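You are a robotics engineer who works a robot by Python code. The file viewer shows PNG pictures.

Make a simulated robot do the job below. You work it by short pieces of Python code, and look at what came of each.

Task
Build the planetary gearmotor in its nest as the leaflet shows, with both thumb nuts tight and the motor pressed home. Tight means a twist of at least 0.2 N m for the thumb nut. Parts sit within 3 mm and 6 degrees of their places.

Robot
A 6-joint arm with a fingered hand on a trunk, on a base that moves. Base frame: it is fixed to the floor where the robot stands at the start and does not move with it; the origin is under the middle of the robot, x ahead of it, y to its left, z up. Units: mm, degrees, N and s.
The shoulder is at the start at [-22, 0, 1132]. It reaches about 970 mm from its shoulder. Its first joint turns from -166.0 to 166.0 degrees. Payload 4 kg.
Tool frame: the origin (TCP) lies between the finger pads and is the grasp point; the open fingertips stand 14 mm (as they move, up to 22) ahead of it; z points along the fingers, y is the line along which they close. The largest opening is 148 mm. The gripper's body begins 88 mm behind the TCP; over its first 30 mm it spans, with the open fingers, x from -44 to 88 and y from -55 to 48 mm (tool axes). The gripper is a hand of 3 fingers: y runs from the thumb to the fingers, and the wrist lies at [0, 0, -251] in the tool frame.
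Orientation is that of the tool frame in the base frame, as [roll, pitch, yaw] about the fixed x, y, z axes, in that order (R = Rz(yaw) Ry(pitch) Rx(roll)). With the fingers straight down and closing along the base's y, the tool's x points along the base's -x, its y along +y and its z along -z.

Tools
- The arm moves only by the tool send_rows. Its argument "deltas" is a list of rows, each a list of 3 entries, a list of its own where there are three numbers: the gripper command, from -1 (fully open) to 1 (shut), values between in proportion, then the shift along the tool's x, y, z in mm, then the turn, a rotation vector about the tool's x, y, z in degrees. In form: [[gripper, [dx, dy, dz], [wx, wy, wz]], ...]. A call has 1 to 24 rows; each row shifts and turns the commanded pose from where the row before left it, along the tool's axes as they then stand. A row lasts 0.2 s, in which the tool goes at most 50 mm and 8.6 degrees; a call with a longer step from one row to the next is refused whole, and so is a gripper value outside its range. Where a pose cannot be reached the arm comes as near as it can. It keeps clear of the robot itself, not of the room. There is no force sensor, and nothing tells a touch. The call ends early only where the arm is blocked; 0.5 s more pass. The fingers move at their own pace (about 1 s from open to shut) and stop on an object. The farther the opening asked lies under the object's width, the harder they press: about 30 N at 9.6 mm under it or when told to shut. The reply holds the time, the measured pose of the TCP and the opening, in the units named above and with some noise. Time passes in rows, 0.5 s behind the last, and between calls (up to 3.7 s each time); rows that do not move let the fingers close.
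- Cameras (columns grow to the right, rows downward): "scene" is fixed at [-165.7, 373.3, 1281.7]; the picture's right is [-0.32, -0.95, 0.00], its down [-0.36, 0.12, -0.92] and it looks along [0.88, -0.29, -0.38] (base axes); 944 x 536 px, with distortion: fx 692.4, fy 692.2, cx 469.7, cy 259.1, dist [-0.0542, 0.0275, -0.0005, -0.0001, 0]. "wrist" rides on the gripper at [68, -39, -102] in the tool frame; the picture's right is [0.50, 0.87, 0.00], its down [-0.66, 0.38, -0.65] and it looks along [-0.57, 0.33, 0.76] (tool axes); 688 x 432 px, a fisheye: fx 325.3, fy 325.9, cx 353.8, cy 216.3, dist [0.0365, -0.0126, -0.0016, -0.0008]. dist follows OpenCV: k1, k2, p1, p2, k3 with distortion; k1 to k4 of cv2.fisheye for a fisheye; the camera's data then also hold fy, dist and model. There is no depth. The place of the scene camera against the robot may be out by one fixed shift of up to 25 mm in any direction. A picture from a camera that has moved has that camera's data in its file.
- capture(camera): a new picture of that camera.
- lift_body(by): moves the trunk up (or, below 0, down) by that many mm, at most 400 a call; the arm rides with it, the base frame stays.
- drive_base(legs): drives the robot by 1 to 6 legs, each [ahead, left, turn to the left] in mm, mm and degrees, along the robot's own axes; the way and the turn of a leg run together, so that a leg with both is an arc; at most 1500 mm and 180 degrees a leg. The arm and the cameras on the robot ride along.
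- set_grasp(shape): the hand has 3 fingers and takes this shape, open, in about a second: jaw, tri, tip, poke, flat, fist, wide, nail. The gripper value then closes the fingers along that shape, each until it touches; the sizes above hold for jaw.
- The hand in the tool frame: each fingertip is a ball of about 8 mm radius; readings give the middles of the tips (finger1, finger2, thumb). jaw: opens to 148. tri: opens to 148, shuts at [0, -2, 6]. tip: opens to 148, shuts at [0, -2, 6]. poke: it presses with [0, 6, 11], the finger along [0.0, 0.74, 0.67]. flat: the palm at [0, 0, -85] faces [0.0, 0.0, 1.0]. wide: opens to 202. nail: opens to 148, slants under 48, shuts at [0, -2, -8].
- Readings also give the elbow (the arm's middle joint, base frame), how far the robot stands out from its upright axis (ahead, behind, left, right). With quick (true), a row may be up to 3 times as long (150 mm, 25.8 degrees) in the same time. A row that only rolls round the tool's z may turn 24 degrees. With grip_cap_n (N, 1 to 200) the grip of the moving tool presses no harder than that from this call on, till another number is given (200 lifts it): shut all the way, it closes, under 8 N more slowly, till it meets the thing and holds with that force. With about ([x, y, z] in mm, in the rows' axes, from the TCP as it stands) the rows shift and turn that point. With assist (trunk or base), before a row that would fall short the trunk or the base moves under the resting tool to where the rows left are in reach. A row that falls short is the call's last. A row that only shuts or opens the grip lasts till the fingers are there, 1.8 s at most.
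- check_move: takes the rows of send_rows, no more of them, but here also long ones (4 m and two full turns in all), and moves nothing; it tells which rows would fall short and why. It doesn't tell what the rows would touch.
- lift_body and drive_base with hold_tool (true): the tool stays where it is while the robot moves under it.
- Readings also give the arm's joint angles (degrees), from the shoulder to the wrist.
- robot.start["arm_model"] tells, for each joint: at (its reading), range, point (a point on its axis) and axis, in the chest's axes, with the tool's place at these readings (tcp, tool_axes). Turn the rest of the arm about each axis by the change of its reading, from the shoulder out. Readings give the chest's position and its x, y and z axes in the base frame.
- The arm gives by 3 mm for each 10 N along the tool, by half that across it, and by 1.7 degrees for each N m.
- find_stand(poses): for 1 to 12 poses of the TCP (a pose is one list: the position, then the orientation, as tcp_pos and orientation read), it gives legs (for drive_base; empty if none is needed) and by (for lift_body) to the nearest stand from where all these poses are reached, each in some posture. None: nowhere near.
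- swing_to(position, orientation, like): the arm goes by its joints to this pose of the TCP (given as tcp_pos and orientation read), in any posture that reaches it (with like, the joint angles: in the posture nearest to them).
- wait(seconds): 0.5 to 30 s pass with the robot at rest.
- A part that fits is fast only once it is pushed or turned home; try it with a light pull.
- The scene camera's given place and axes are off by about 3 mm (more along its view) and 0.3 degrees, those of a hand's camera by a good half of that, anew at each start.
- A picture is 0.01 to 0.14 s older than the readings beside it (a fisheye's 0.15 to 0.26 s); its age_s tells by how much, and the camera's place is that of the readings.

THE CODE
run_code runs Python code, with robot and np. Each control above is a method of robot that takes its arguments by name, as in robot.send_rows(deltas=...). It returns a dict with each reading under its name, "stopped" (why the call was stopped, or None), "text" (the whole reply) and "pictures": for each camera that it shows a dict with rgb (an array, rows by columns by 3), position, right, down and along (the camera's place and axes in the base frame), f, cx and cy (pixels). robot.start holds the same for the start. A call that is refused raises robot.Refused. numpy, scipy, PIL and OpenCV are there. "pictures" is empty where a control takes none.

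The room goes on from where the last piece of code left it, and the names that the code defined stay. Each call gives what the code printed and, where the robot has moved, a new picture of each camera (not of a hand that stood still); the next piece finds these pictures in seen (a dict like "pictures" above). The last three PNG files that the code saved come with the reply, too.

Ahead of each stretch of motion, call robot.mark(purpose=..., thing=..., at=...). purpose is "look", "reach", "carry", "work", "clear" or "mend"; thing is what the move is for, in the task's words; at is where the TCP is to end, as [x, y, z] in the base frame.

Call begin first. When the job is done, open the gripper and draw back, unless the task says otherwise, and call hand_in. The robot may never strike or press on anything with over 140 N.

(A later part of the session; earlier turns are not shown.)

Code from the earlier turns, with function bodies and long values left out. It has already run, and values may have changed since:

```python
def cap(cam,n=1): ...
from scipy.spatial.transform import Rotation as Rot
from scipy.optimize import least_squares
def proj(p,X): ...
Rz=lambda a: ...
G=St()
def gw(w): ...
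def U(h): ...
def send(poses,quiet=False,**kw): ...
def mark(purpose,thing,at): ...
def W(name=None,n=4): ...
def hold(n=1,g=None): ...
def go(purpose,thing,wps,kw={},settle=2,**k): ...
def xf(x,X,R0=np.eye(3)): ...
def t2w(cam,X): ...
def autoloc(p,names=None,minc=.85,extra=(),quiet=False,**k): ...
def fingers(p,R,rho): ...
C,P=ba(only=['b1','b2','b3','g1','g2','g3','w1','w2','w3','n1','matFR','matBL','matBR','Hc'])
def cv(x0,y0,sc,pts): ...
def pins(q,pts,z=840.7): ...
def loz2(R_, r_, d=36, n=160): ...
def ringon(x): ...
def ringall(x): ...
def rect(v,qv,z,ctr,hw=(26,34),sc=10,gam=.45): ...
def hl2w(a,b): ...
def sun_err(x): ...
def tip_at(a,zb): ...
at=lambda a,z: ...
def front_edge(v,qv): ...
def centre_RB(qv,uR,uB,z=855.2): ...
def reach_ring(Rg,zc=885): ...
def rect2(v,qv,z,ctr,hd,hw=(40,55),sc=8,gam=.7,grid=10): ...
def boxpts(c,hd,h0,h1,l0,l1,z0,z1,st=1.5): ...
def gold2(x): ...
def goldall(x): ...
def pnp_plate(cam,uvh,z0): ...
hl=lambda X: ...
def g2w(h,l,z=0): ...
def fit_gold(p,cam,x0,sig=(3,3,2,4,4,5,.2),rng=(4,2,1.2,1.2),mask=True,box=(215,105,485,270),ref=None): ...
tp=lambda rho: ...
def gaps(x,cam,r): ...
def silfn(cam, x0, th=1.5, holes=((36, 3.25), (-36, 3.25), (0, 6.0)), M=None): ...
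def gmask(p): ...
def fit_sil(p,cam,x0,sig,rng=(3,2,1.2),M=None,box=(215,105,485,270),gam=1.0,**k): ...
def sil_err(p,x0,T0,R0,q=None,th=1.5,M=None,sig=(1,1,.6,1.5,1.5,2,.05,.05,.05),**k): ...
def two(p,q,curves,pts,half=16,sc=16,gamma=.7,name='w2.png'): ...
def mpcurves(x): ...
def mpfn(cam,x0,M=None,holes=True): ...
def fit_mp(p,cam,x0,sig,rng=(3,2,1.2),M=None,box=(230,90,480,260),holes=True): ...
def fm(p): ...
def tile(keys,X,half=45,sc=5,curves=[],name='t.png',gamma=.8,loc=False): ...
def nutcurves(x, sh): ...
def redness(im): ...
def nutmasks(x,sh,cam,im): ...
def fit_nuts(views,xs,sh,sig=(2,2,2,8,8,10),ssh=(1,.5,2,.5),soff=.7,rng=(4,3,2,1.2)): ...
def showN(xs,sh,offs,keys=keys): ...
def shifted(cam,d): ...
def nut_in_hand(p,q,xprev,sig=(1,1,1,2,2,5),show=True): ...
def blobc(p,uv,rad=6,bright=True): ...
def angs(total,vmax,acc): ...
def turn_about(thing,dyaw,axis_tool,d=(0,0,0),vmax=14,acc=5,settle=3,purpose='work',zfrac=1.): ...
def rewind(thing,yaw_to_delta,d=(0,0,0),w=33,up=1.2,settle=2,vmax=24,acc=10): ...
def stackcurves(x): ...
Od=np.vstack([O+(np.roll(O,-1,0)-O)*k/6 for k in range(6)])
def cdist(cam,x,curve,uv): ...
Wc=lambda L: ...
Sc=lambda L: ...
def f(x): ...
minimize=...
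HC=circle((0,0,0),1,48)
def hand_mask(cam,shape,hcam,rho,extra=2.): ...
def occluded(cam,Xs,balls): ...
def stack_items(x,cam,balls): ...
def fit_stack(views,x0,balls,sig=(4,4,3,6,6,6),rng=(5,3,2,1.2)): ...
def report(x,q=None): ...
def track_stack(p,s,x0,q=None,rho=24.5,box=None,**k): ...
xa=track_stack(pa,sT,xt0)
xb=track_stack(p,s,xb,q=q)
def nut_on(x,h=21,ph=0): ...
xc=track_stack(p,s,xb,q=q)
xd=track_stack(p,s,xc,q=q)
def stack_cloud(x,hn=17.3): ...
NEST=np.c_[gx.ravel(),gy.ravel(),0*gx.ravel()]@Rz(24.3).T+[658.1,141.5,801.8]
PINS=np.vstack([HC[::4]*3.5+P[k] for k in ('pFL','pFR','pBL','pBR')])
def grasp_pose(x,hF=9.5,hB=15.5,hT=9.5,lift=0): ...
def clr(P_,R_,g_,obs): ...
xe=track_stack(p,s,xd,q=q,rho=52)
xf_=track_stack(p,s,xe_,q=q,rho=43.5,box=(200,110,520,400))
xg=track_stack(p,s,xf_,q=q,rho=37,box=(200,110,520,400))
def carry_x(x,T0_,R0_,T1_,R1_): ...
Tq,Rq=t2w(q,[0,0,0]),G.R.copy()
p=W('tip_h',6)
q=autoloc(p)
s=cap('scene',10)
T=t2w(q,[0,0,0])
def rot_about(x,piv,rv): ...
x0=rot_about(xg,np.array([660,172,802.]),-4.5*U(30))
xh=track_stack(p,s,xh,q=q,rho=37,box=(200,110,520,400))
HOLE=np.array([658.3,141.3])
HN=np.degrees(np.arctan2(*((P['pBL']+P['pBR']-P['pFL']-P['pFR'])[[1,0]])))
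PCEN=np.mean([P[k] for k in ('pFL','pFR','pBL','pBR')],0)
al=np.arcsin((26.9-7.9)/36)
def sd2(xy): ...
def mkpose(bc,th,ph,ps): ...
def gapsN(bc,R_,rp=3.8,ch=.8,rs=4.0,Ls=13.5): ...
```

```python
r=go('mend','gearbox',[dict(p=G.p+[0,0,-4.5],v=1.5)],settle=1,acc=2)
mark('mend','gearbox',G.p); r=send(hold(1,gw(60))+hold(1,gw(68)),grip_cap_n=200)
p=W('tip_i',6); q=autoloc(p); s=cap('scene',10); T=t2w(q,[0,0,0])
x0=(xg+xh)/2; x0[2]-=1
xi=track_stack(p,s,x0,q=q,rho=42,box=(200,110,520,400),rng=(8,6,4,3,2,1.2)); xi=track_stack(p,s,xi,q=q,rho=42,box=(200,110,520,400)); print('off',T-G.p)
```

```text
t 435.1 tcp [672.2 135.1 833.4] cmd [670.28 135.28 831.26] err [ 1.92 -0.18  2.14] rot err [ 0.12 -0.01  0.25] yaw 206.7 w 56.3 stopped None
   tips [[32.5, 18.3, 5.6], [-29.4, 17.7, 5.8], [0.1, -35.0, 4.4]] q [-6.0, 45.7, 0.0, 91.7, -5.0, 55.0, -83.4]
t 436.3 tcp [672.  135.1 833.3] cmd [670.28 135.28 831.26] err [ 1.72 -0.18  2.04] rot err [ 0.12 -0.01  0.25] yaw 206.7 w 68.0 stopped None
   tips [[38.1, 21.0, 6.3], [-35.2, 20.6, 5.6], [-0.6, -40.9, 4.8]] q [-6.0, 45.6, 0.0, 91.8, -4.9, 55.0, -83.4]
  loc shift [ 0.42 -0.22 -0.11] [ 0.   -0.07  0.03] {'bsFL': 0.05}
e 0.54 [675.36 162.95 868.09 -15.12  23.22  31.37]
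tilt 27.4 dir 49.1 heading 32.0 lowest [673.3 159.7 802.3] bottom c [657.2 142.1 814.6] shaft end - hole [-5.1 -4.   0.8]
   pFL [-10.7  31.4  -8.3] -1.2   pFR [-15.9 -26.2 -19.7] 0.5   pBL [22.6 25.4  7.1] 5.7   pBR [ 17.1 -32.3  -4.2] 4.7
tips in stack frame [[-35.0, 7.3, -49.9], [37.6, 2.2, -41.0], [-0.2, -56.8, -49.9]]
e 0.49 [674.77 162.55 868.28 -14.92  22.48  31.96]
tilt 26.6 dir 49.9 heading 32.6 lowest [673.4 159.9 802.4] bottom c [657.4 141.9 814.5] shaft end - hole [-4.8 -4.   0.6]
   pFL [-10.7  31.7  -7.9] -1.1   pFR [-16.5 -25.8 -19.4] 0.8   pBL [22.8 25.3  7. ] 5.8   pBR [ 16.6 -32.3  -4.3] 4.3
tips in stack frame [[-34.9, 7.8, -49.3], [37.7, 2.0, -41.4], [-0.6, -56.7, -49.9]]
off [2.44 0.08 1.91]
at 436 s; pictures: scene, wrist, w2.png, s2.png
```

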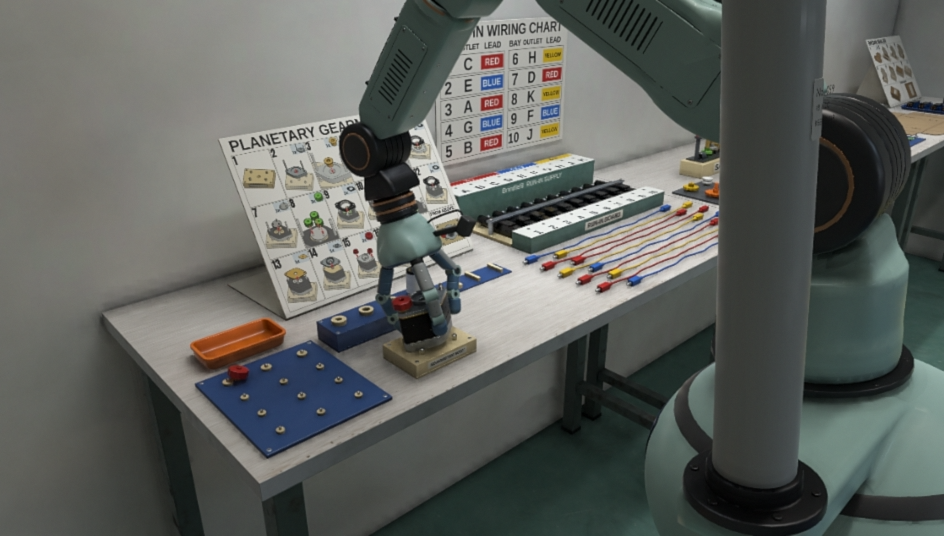

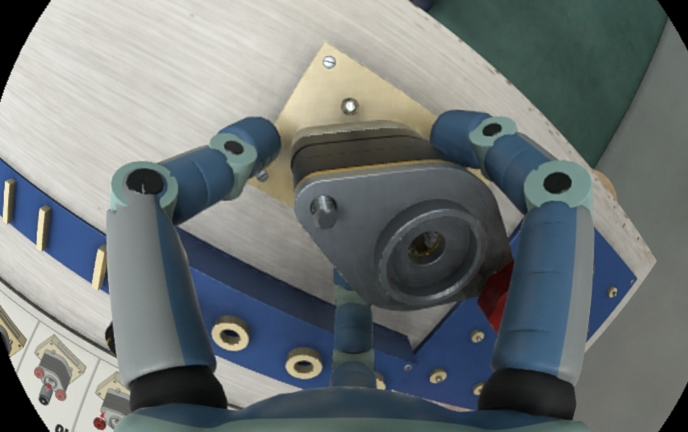

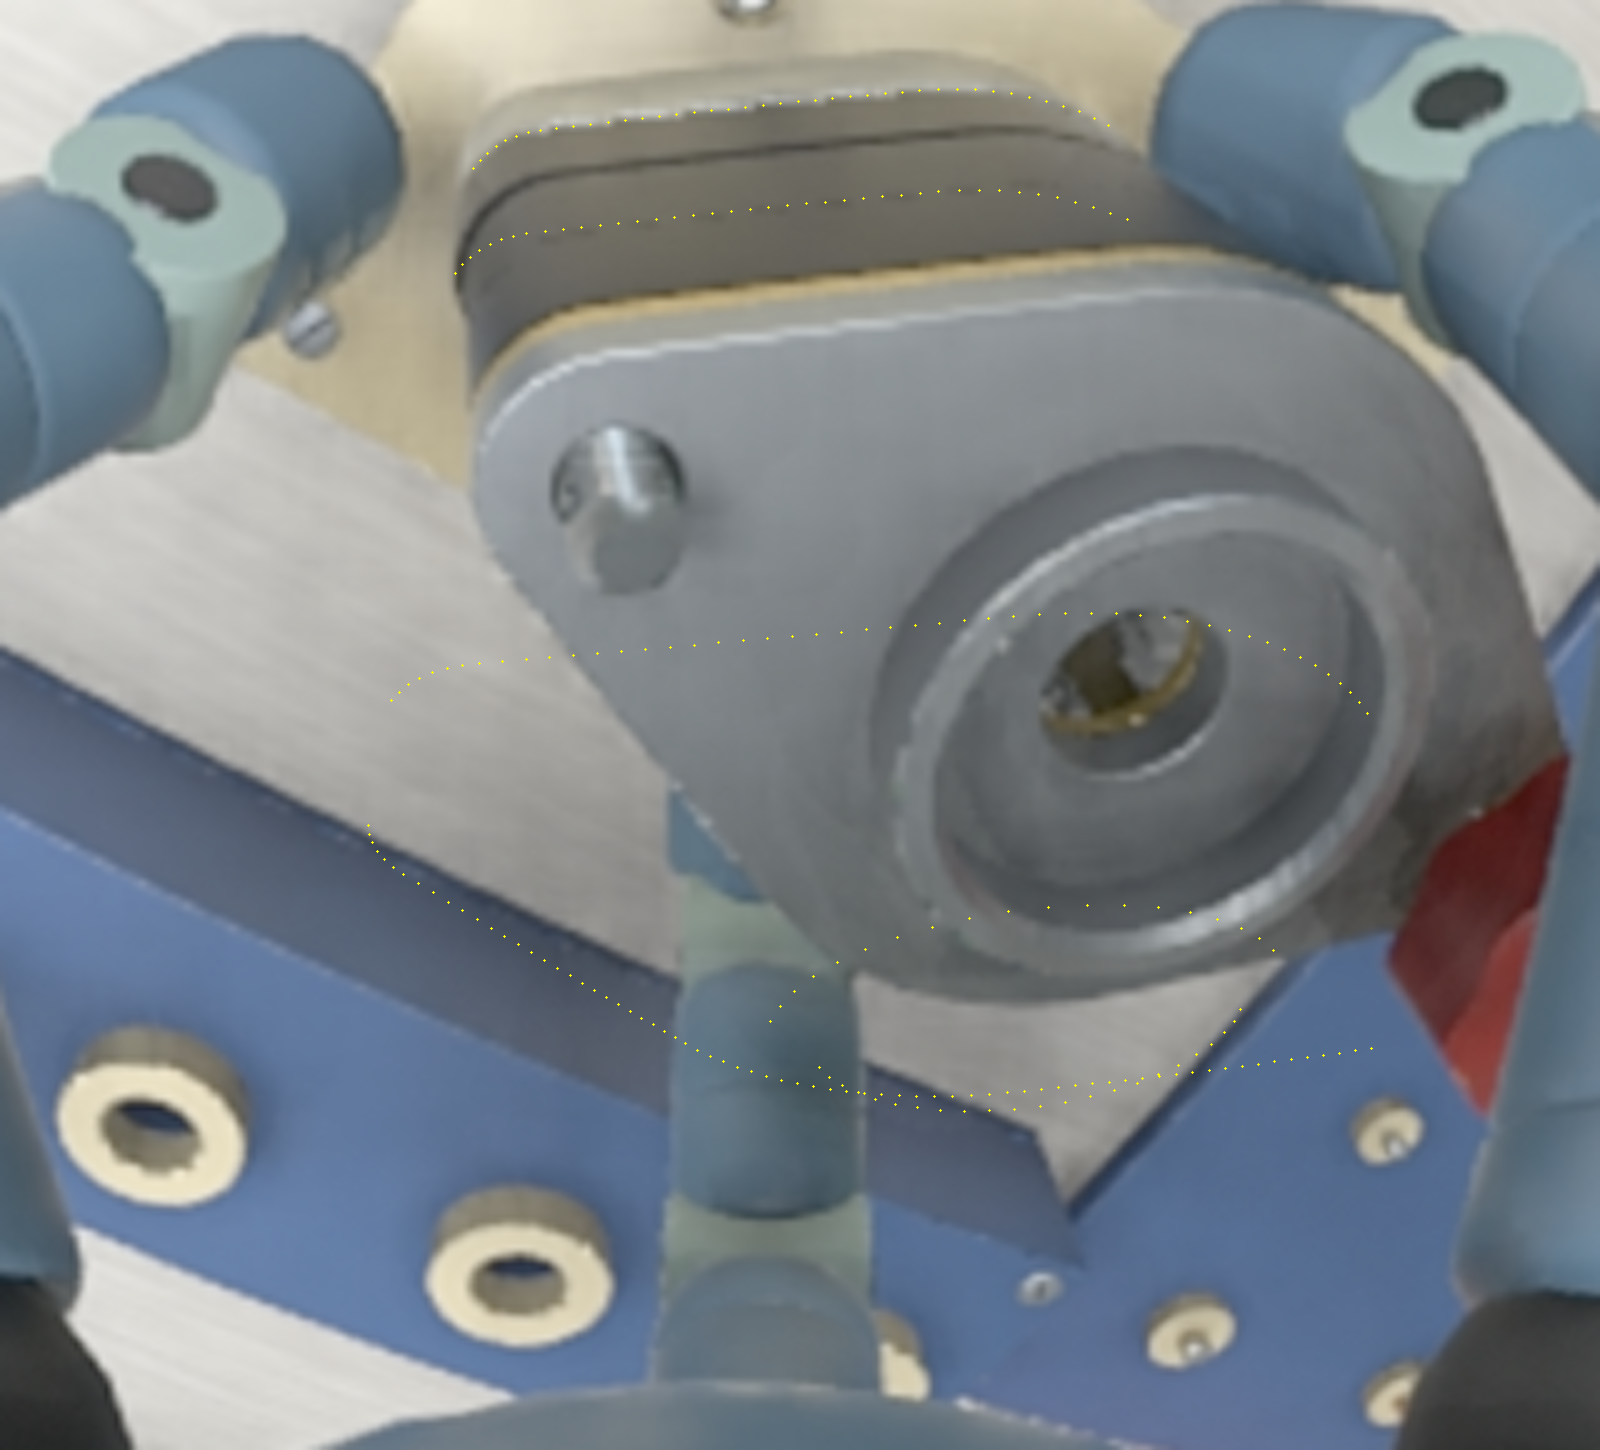

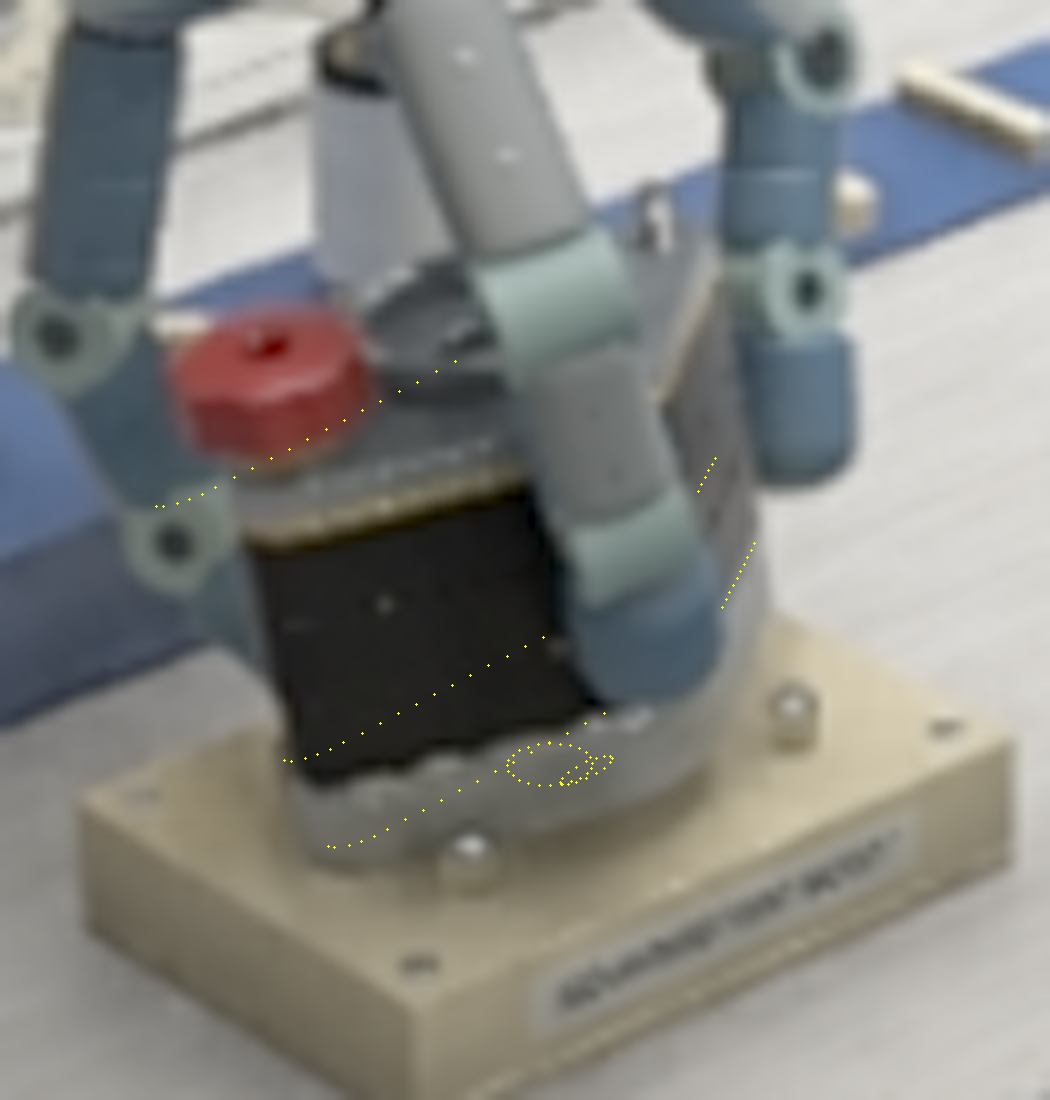

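```python
Wc=lambda L:cv(200,110,5,L); Sc=lambda L:cv(375,265,10,L)
X=np.array([[0,-36,9.8],[0,-36,0],[0,0,0],[0,0,6.3]]); pts=Wc([(625,548),(618,490),(1135,695),(1150,725)])
XS=np.array([[0,-36,9.8],[0,36,17]]); sS=Sc([(652,190),(268,345)])
x0=np.r_[660,146,864,-5,0,28]
f=lambda x:np.r_[(proj(q,xf(x,X))-pts).ravel()*[1,1,1,1,1,1,.3,.3],(proj(C['S'],xf(x,XS))-sS).ravel()*2,(x-x0)/30]
x=least_squares(f,x0).x; print(x,f(x).round(1))
xi=track_stack(p,s,x,q=q,rho=42,box=(200,110,520,400),rng=(6,4,3,2,1.2)); xi=track_stack(p,s,xi,q=q,rho=42,box=(200,110,520,400))
print(gapsN(xf(xi,[[0,0,-60.2]])[0],Rot.from_rotvec(np.radians(xi[3:6])).as_matrix()).round(1)); OFFN=t2w(q,[0,0,0])-G.p
print(clr(G.p,G.R,G.g,dict(stack=stack_cloud(xi))))
```

```text
[659.45 151.05 867.28  -2.73  -3.6   30.34] [ 0.9  0.3 -1.1 -1.  -0.3  0.1  1.3  1.  -1.2  0.3  0.6 -0.2 -0.   0.2  0.1  0.1 -0.1  0.1]
e 0.56 [659.2  150.74 867.    -4.08  -1.43  30.61]
tilt 4.3 dir 124.6 heading 30.6 lowest [638.6 184.2 803.7] bottom c [661.7 147.1 807. ] shaft end - hole [ 4.1  4.9 -8.3]
   pFL [-21.4  27.8   3. ] 6.0   pFR [-27.9 -30.6  -1.4] 12.9   pBL [15.6 23.8  2.3] -1.1   pBR [  8.9 -34.8  -1.8] -1.0
tips in stack frame [[-33.6, 4.8, -28.4], [35.6, 1.9, -52.3], [1.1, -58.4, -40.0]]
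e 0.56 [659.23 150.76 867.06  -4.93  -0.03  30.38]
tilt 4.9 dir 105.6 heading 30.4 lowest [640.3 184.3 803.5] bottom c [660.6 145.8 807.1] shaft end - hole [ 2.7  3.4 -8.2]
   pFL [-20.   28.2   2.6] 4.9   pFR [-26.2 -30.2  -2.5] 11.2   pBL [17.  24.3  2.9] 0.4   pBR [ 10.6 -34.2  -1.9] 0.2
tips in stack frame [[-32.9, 4.9, -29.3], [37.0, 2.5, -51.4], [2.4, -58.1, -40.5]]
[ 1.2  8.  -2.6  1.6 -2.8  1.7]
{'stack': -3.0}
at 436 s; pictures: w2.png, s2.png
```

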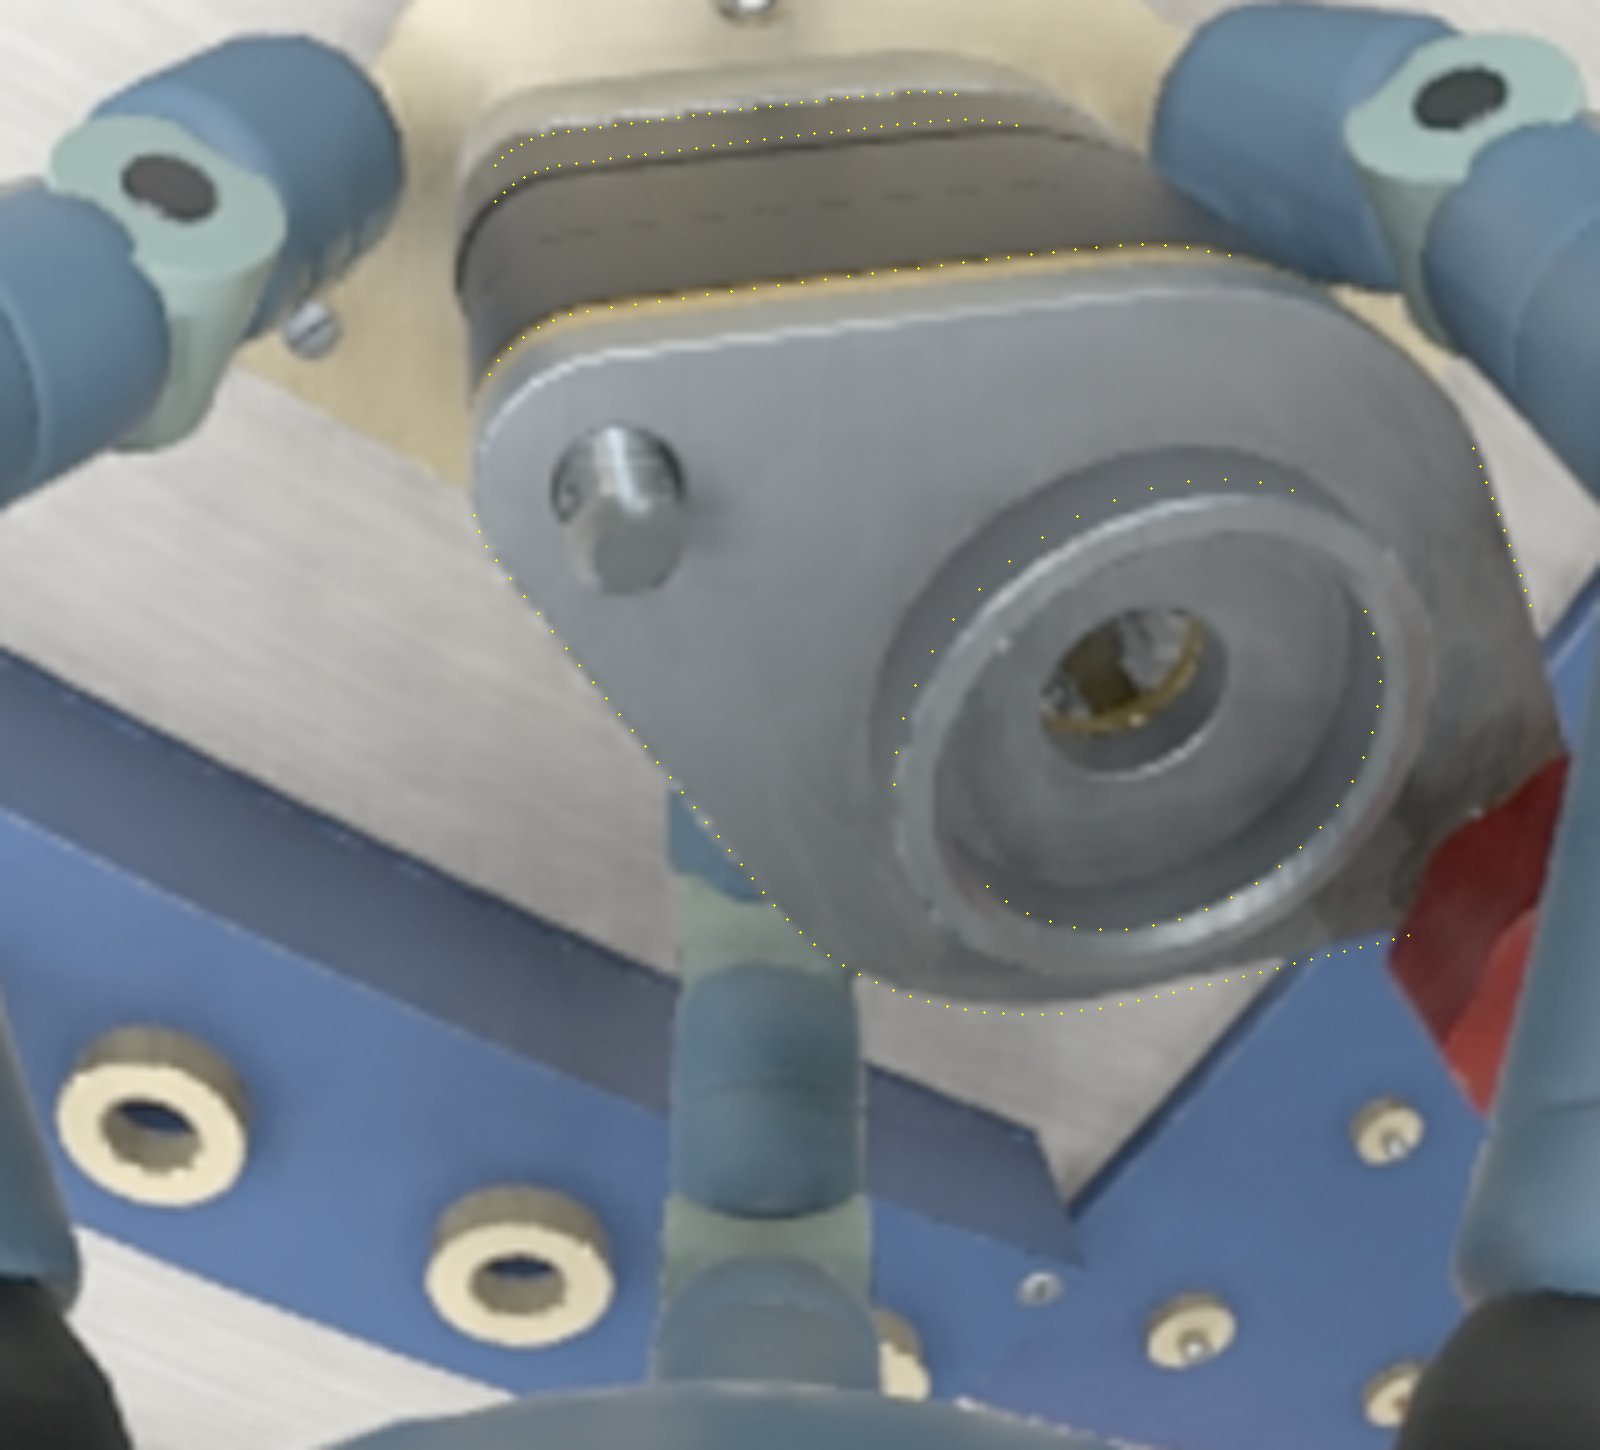

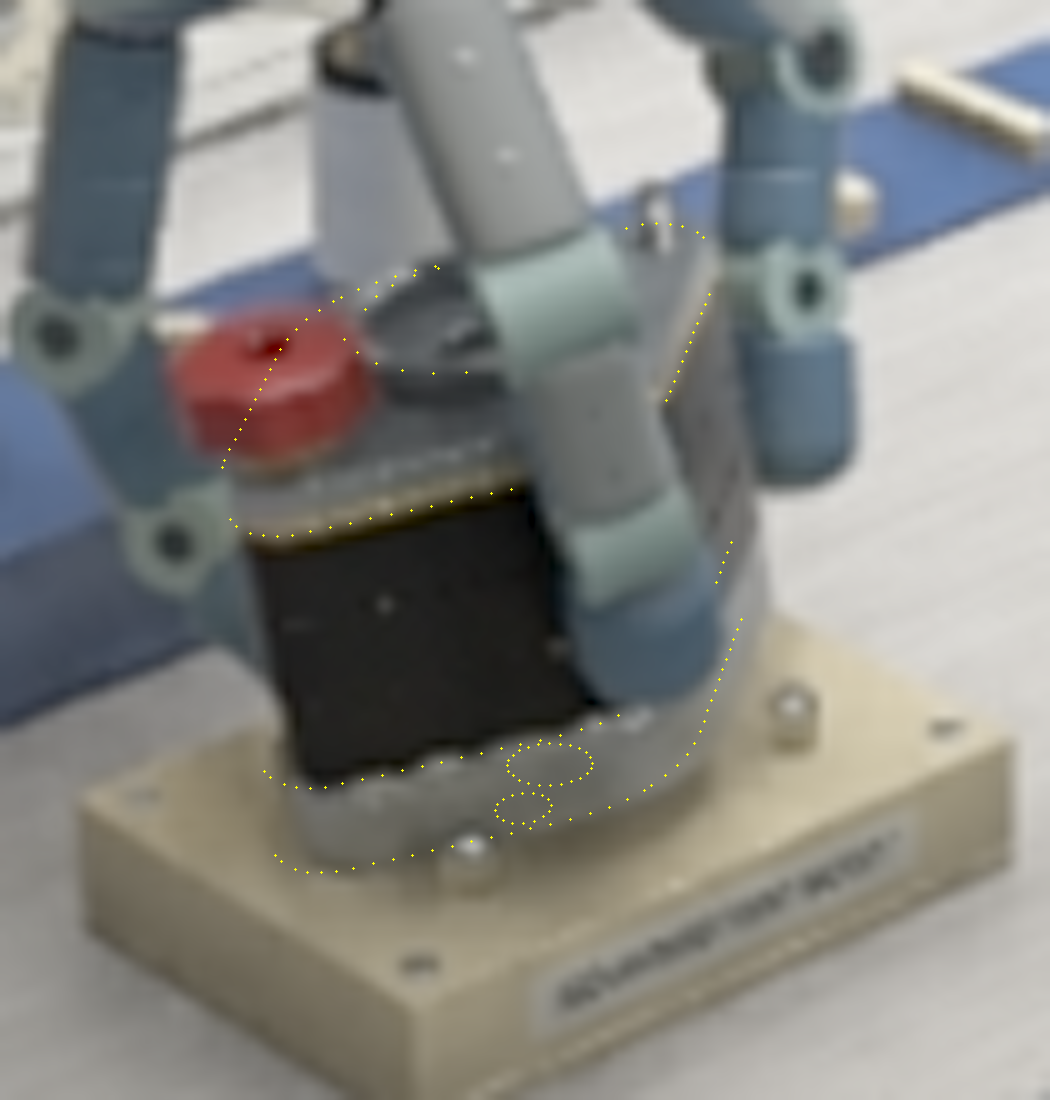

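```python
x0=rot_about(xi,xi[:3],-4.0*U(-25)); x0[2]-=.7
for i in range(2): x0=track_stack(p,s,x0,q=q,rho=42,box=(200,110,520,400),rng=(4,3,2,1.2))
xi=x0
print(gapsN(xf(xi,[[0,0,-60.2]])[0],Rot.from_rotvec(np.radians(xi[3:6])).as_matrix()).round(1))
print(clr(G.p,G.R,G.g,dict(stack=stack_cloud(xi))))
```

```text
e 0.55 [659.3  150.6  867.87  -8.53   1.99  28.95]
tilt 8.7 dir 91.4 heading 29.0 lowest [642.1 180.5 802.4] bottom c [659.5 141.5 808.4] shaft end - hole [ 1.3 -1.8 -6.8]
   pFL [-17.6  31.    2.3] 4.4   pFR [-22.2 -27.2  -6. ] 6.3   pBL [19.4 27.8  4.4] 4.3   pBR [ 14.6 -30.5  -3.6] 1.6
tips in stack frame [[-31.4, 6.0, -31.5], [39.5, 6.2, -50.0], [5.9, -55.6, -43.9]]
e 0.55 [659.3  150.6  867.87  -8.53   1.99  28.95]
tilt 8.7 dir 91.4 heading 29.0 lowest [642.1 180.5 802.4] bottom c [659.5 141.5 808.4] shaft end - hole [ 1.3 -1.8 -6.8]
   pFL [-17.6  31.    2.3] 4.4   pFR [-22.2 -27.2  -5.9] 6.3   pBL [19.4 27.8  4.4] 4.3   pBR [ 14.6 -30.5  -3.6] 1.6
tips in stack frame [[-31.4, 6.0, -31.5], [39.5, 6.2, -50.0], [5.9, -55.6, -43.9]]
[0.6 6.3 0.6 3.2 0.5 0.6]
{'stack': -4.1}
at 436 s; pictures: w2.png, s2.png
```

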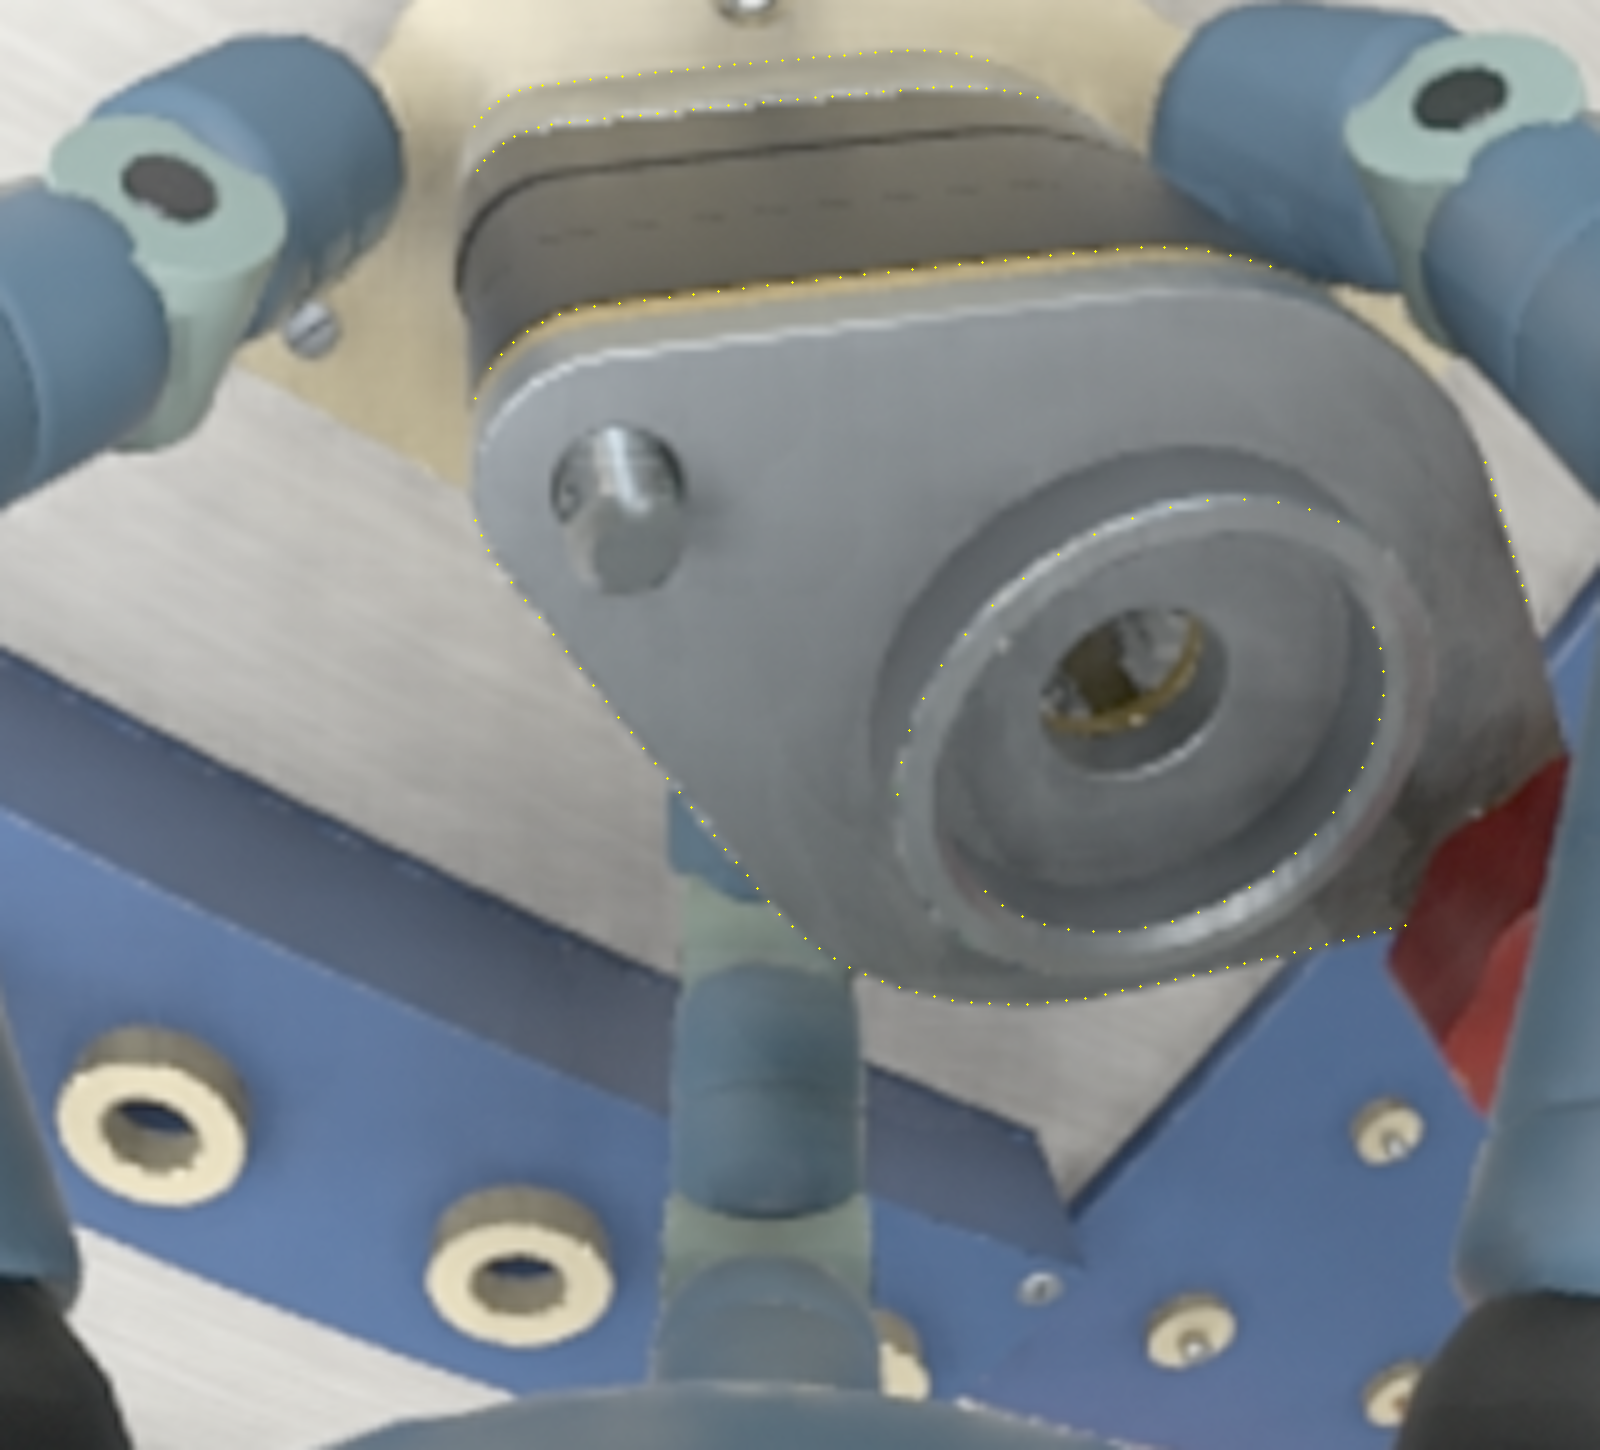

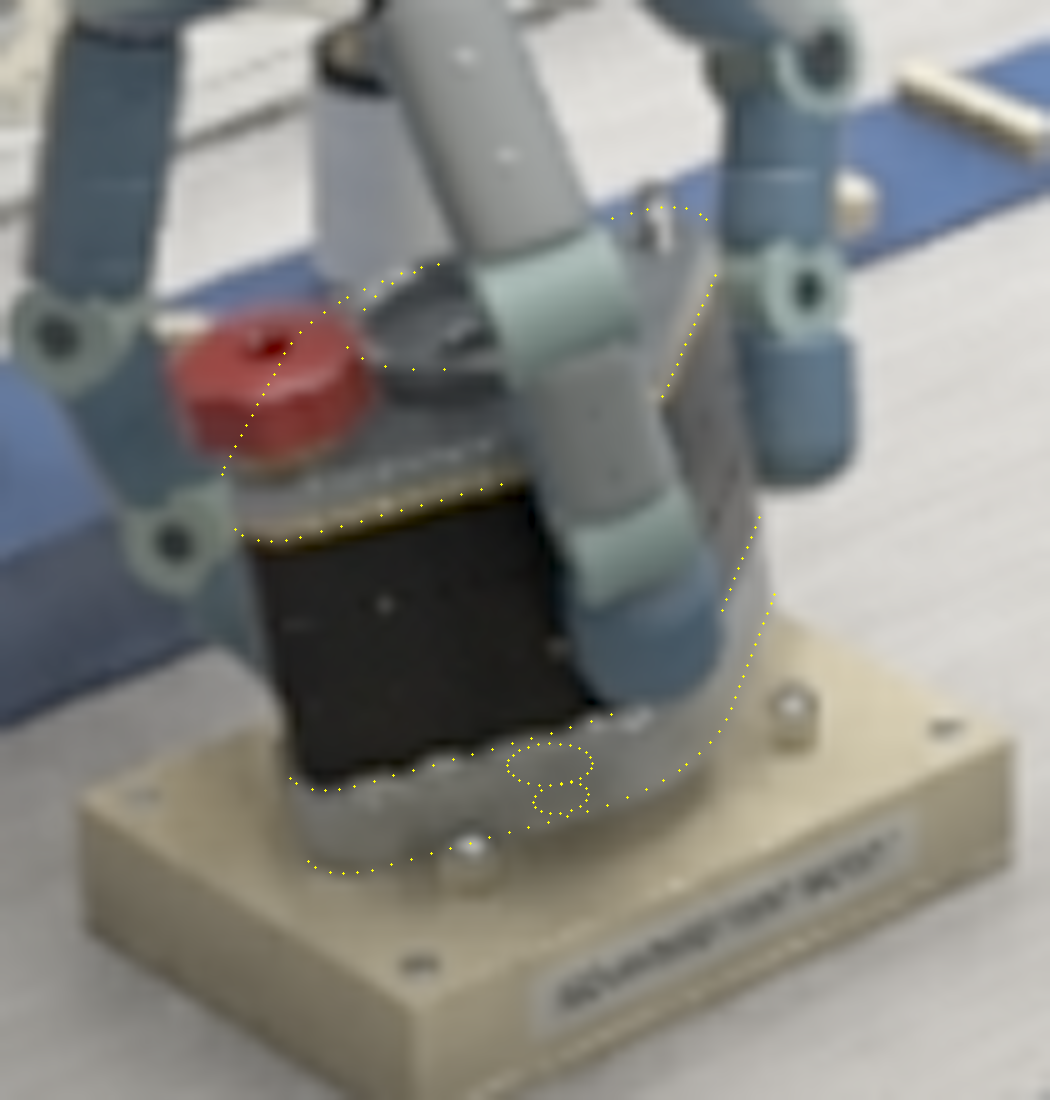

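```python
def clr_links(P_,R_,g_,X):
    rho=(1-g_)*37+8; out=[]
    for a,b,r_ in fingers(P_+OFFN,R_,rho):
        d=b-a;t=np.clip((X-a)@d/(d@d),0,1); out.append(round(float(np.linalg.norm(X-a-t[:,None]*d,axis=1).min()-r_),1))
    return out
print(clr_links(G.p,G.R,G.g,stack_cloud(xi)))
XNOM=np.r_[PCEN[:2],862.0,0,0,24.5]
def interp_x(a,b,t):
    Ra,Rb=Rot.from_rotvec(np.radians(a[3:6])),Rot.from_rotvec(np.radians(b[3:6])); Rr_=Ra*Rot.from_rotvec((Ra.inv()*Rb).as_rotvec()*t)
    return np.r_[a[:3]+(b[:3]-a[:3])*t,np.degrees(Rr_.as_rotvec())]
Tn,Rn=grasp_pose(XNOM,30,18,22); print(Tn,Rn[:,2],G.p+OFFN)
for t in (0,.25,.5,.75,1):
    P_=G.p+(Tn-OFFN-G.p)*t; R_=G.R@Rot.from_rotvec(Rot.from_matrix(G.R.T@Rn).as_rotvec()*t).as_matrix(); xx_=interp_x(xi,XNOM,t)
    print(t,clr_links(P_,R_,gw(66),stack_cloud(xx_)),clr(P_,R_,gw(66),dict(n=NEST,p=PINS)),gapsN(xf(xx_,[[0,0,-60.2]])[0],Rot.from_rotvec(np.radians(xx_[3:6])).as_matrix()).round(1))
```

```text
[-4.1, 0.9, 12.9, 6.4, 21.4, 30.4, 5.7, 13.7, 27.9]
[664.66 128.91 831.05] [-0.18 -0.04 -0.98] [672.72 135.36 833.17]
0 [-5.0, 0.3, 12.4, 5.4, 20.6, 30.1, 4.7, 12.9, 27.6] {'n': 2.5, 'p': 17.6} [0.6 6.3 0.6 3.2 0.5 0.6]
0.25 [-3.4, 2.6, 13.9, 4.4, 19.2, 28.5, 4.3, 12.0, 26.8] {'n': 3.3, 'p': 17.3} [0.5 3.8 0.6 0.8 1.1 0.3]
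0.5 [-1.9, 5.0, 15.6, 3.3, 17.9, 27.1, 3.8, 11.3, 26.2] {'n': 4.4, 'p': 17.0} [ 0.5  1.8  0.6 -0.6  1.5  0.1]
0.75 [-0.4, 7.3, 17.4, 2.2, 16.5, 25.7, 3.5, 10.5, 25.5] {'n': 5.7, 'p': 16.9} [ 0.5  1.2  0.7 -0.1  1.7 -0. ]
1 [1.2, 9.5, 19.3, 1.1, 15.1, 24.5, 3.1, 9.8, 25.0] {'n': 7.2, 'p': 17.1} [0.6 0.7 0.8 0.5 1.6 0. ]
at 436 s; pictures: none, as the robot has not moved
```

```python
r=go('mend','gearbox',[dict(p=Tn-OFFN+2.6*U(204.5),R=Rn,w=66,v=1.2)],settle=3,acc=2,wmax=1.2)
p=W('tip_j',6); q=autoloc(p); s=cap('scene',10); T=t2w(q,[0,0,0])
xj=track_stack(p,s,interp_x(xi,XNOM,.9),q=q,rho=41,box=(200,80,520,370),rng=(6,4,3,2,1.2)); print('off',T-G.p)
print(gapsN(xf(xj,[[0,0,-60.2]])[0],Rot.from_rotvec(np.radians(xj[3:6])).as_matrix()).round(1))
```

```text
t 439.2 tcp [660.7 126.2 830.8] cmd [659.86 127.75 829.14] err [ 0.84 -1.55  1.66] rot err [-0.04 -0.24  0.32] yaw 204.5 w 66.0 stopped None
   tips [[34.3, 19.4, 6.1], [-36.8, 20.7, 6.0], [-1.0, -40.3, 4.7]] q [-2.8, 39.6, 0.0, 104.1, 3.2, 39.1, -89.8]
  loc shift [ 0.41  0.26 -0.15] [-0.05 -0.03  0.05] {'nsFR': 0.05, 'nsBR': 0.09, 'bsFL': 0.08}
e 0.68 [656.34 141.5  863.05  -4.3   -6.69  26.76]
tilt 7.9 dir 160.7 heading 26.8 lowest [640.8 173.4 798.8] bottom c [664.1 138.8 803.4] shaft end - hole [  7.6  -3.2 -11.8]
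   pFL [-20.9  34.2   9.8] 9.0   pFR [-23.8 -24.3   4.1] 6.2   pBL [16.  32.9  5.9] 4.1   pBR [ 13.  -25.9   0.6] -2.2
tips in stack frame [[-37.2, 9.0, -27.2], [31.4, 9.5, -45.8], [-5.6, -50.7, -42.9]]
off [2.73 0.55 2.07]
[ 5.3  2.4  0.1 -1.  -3.4 -3. ]
at 439 s; pictures: scene, wrist, w2.png, s2.png
```

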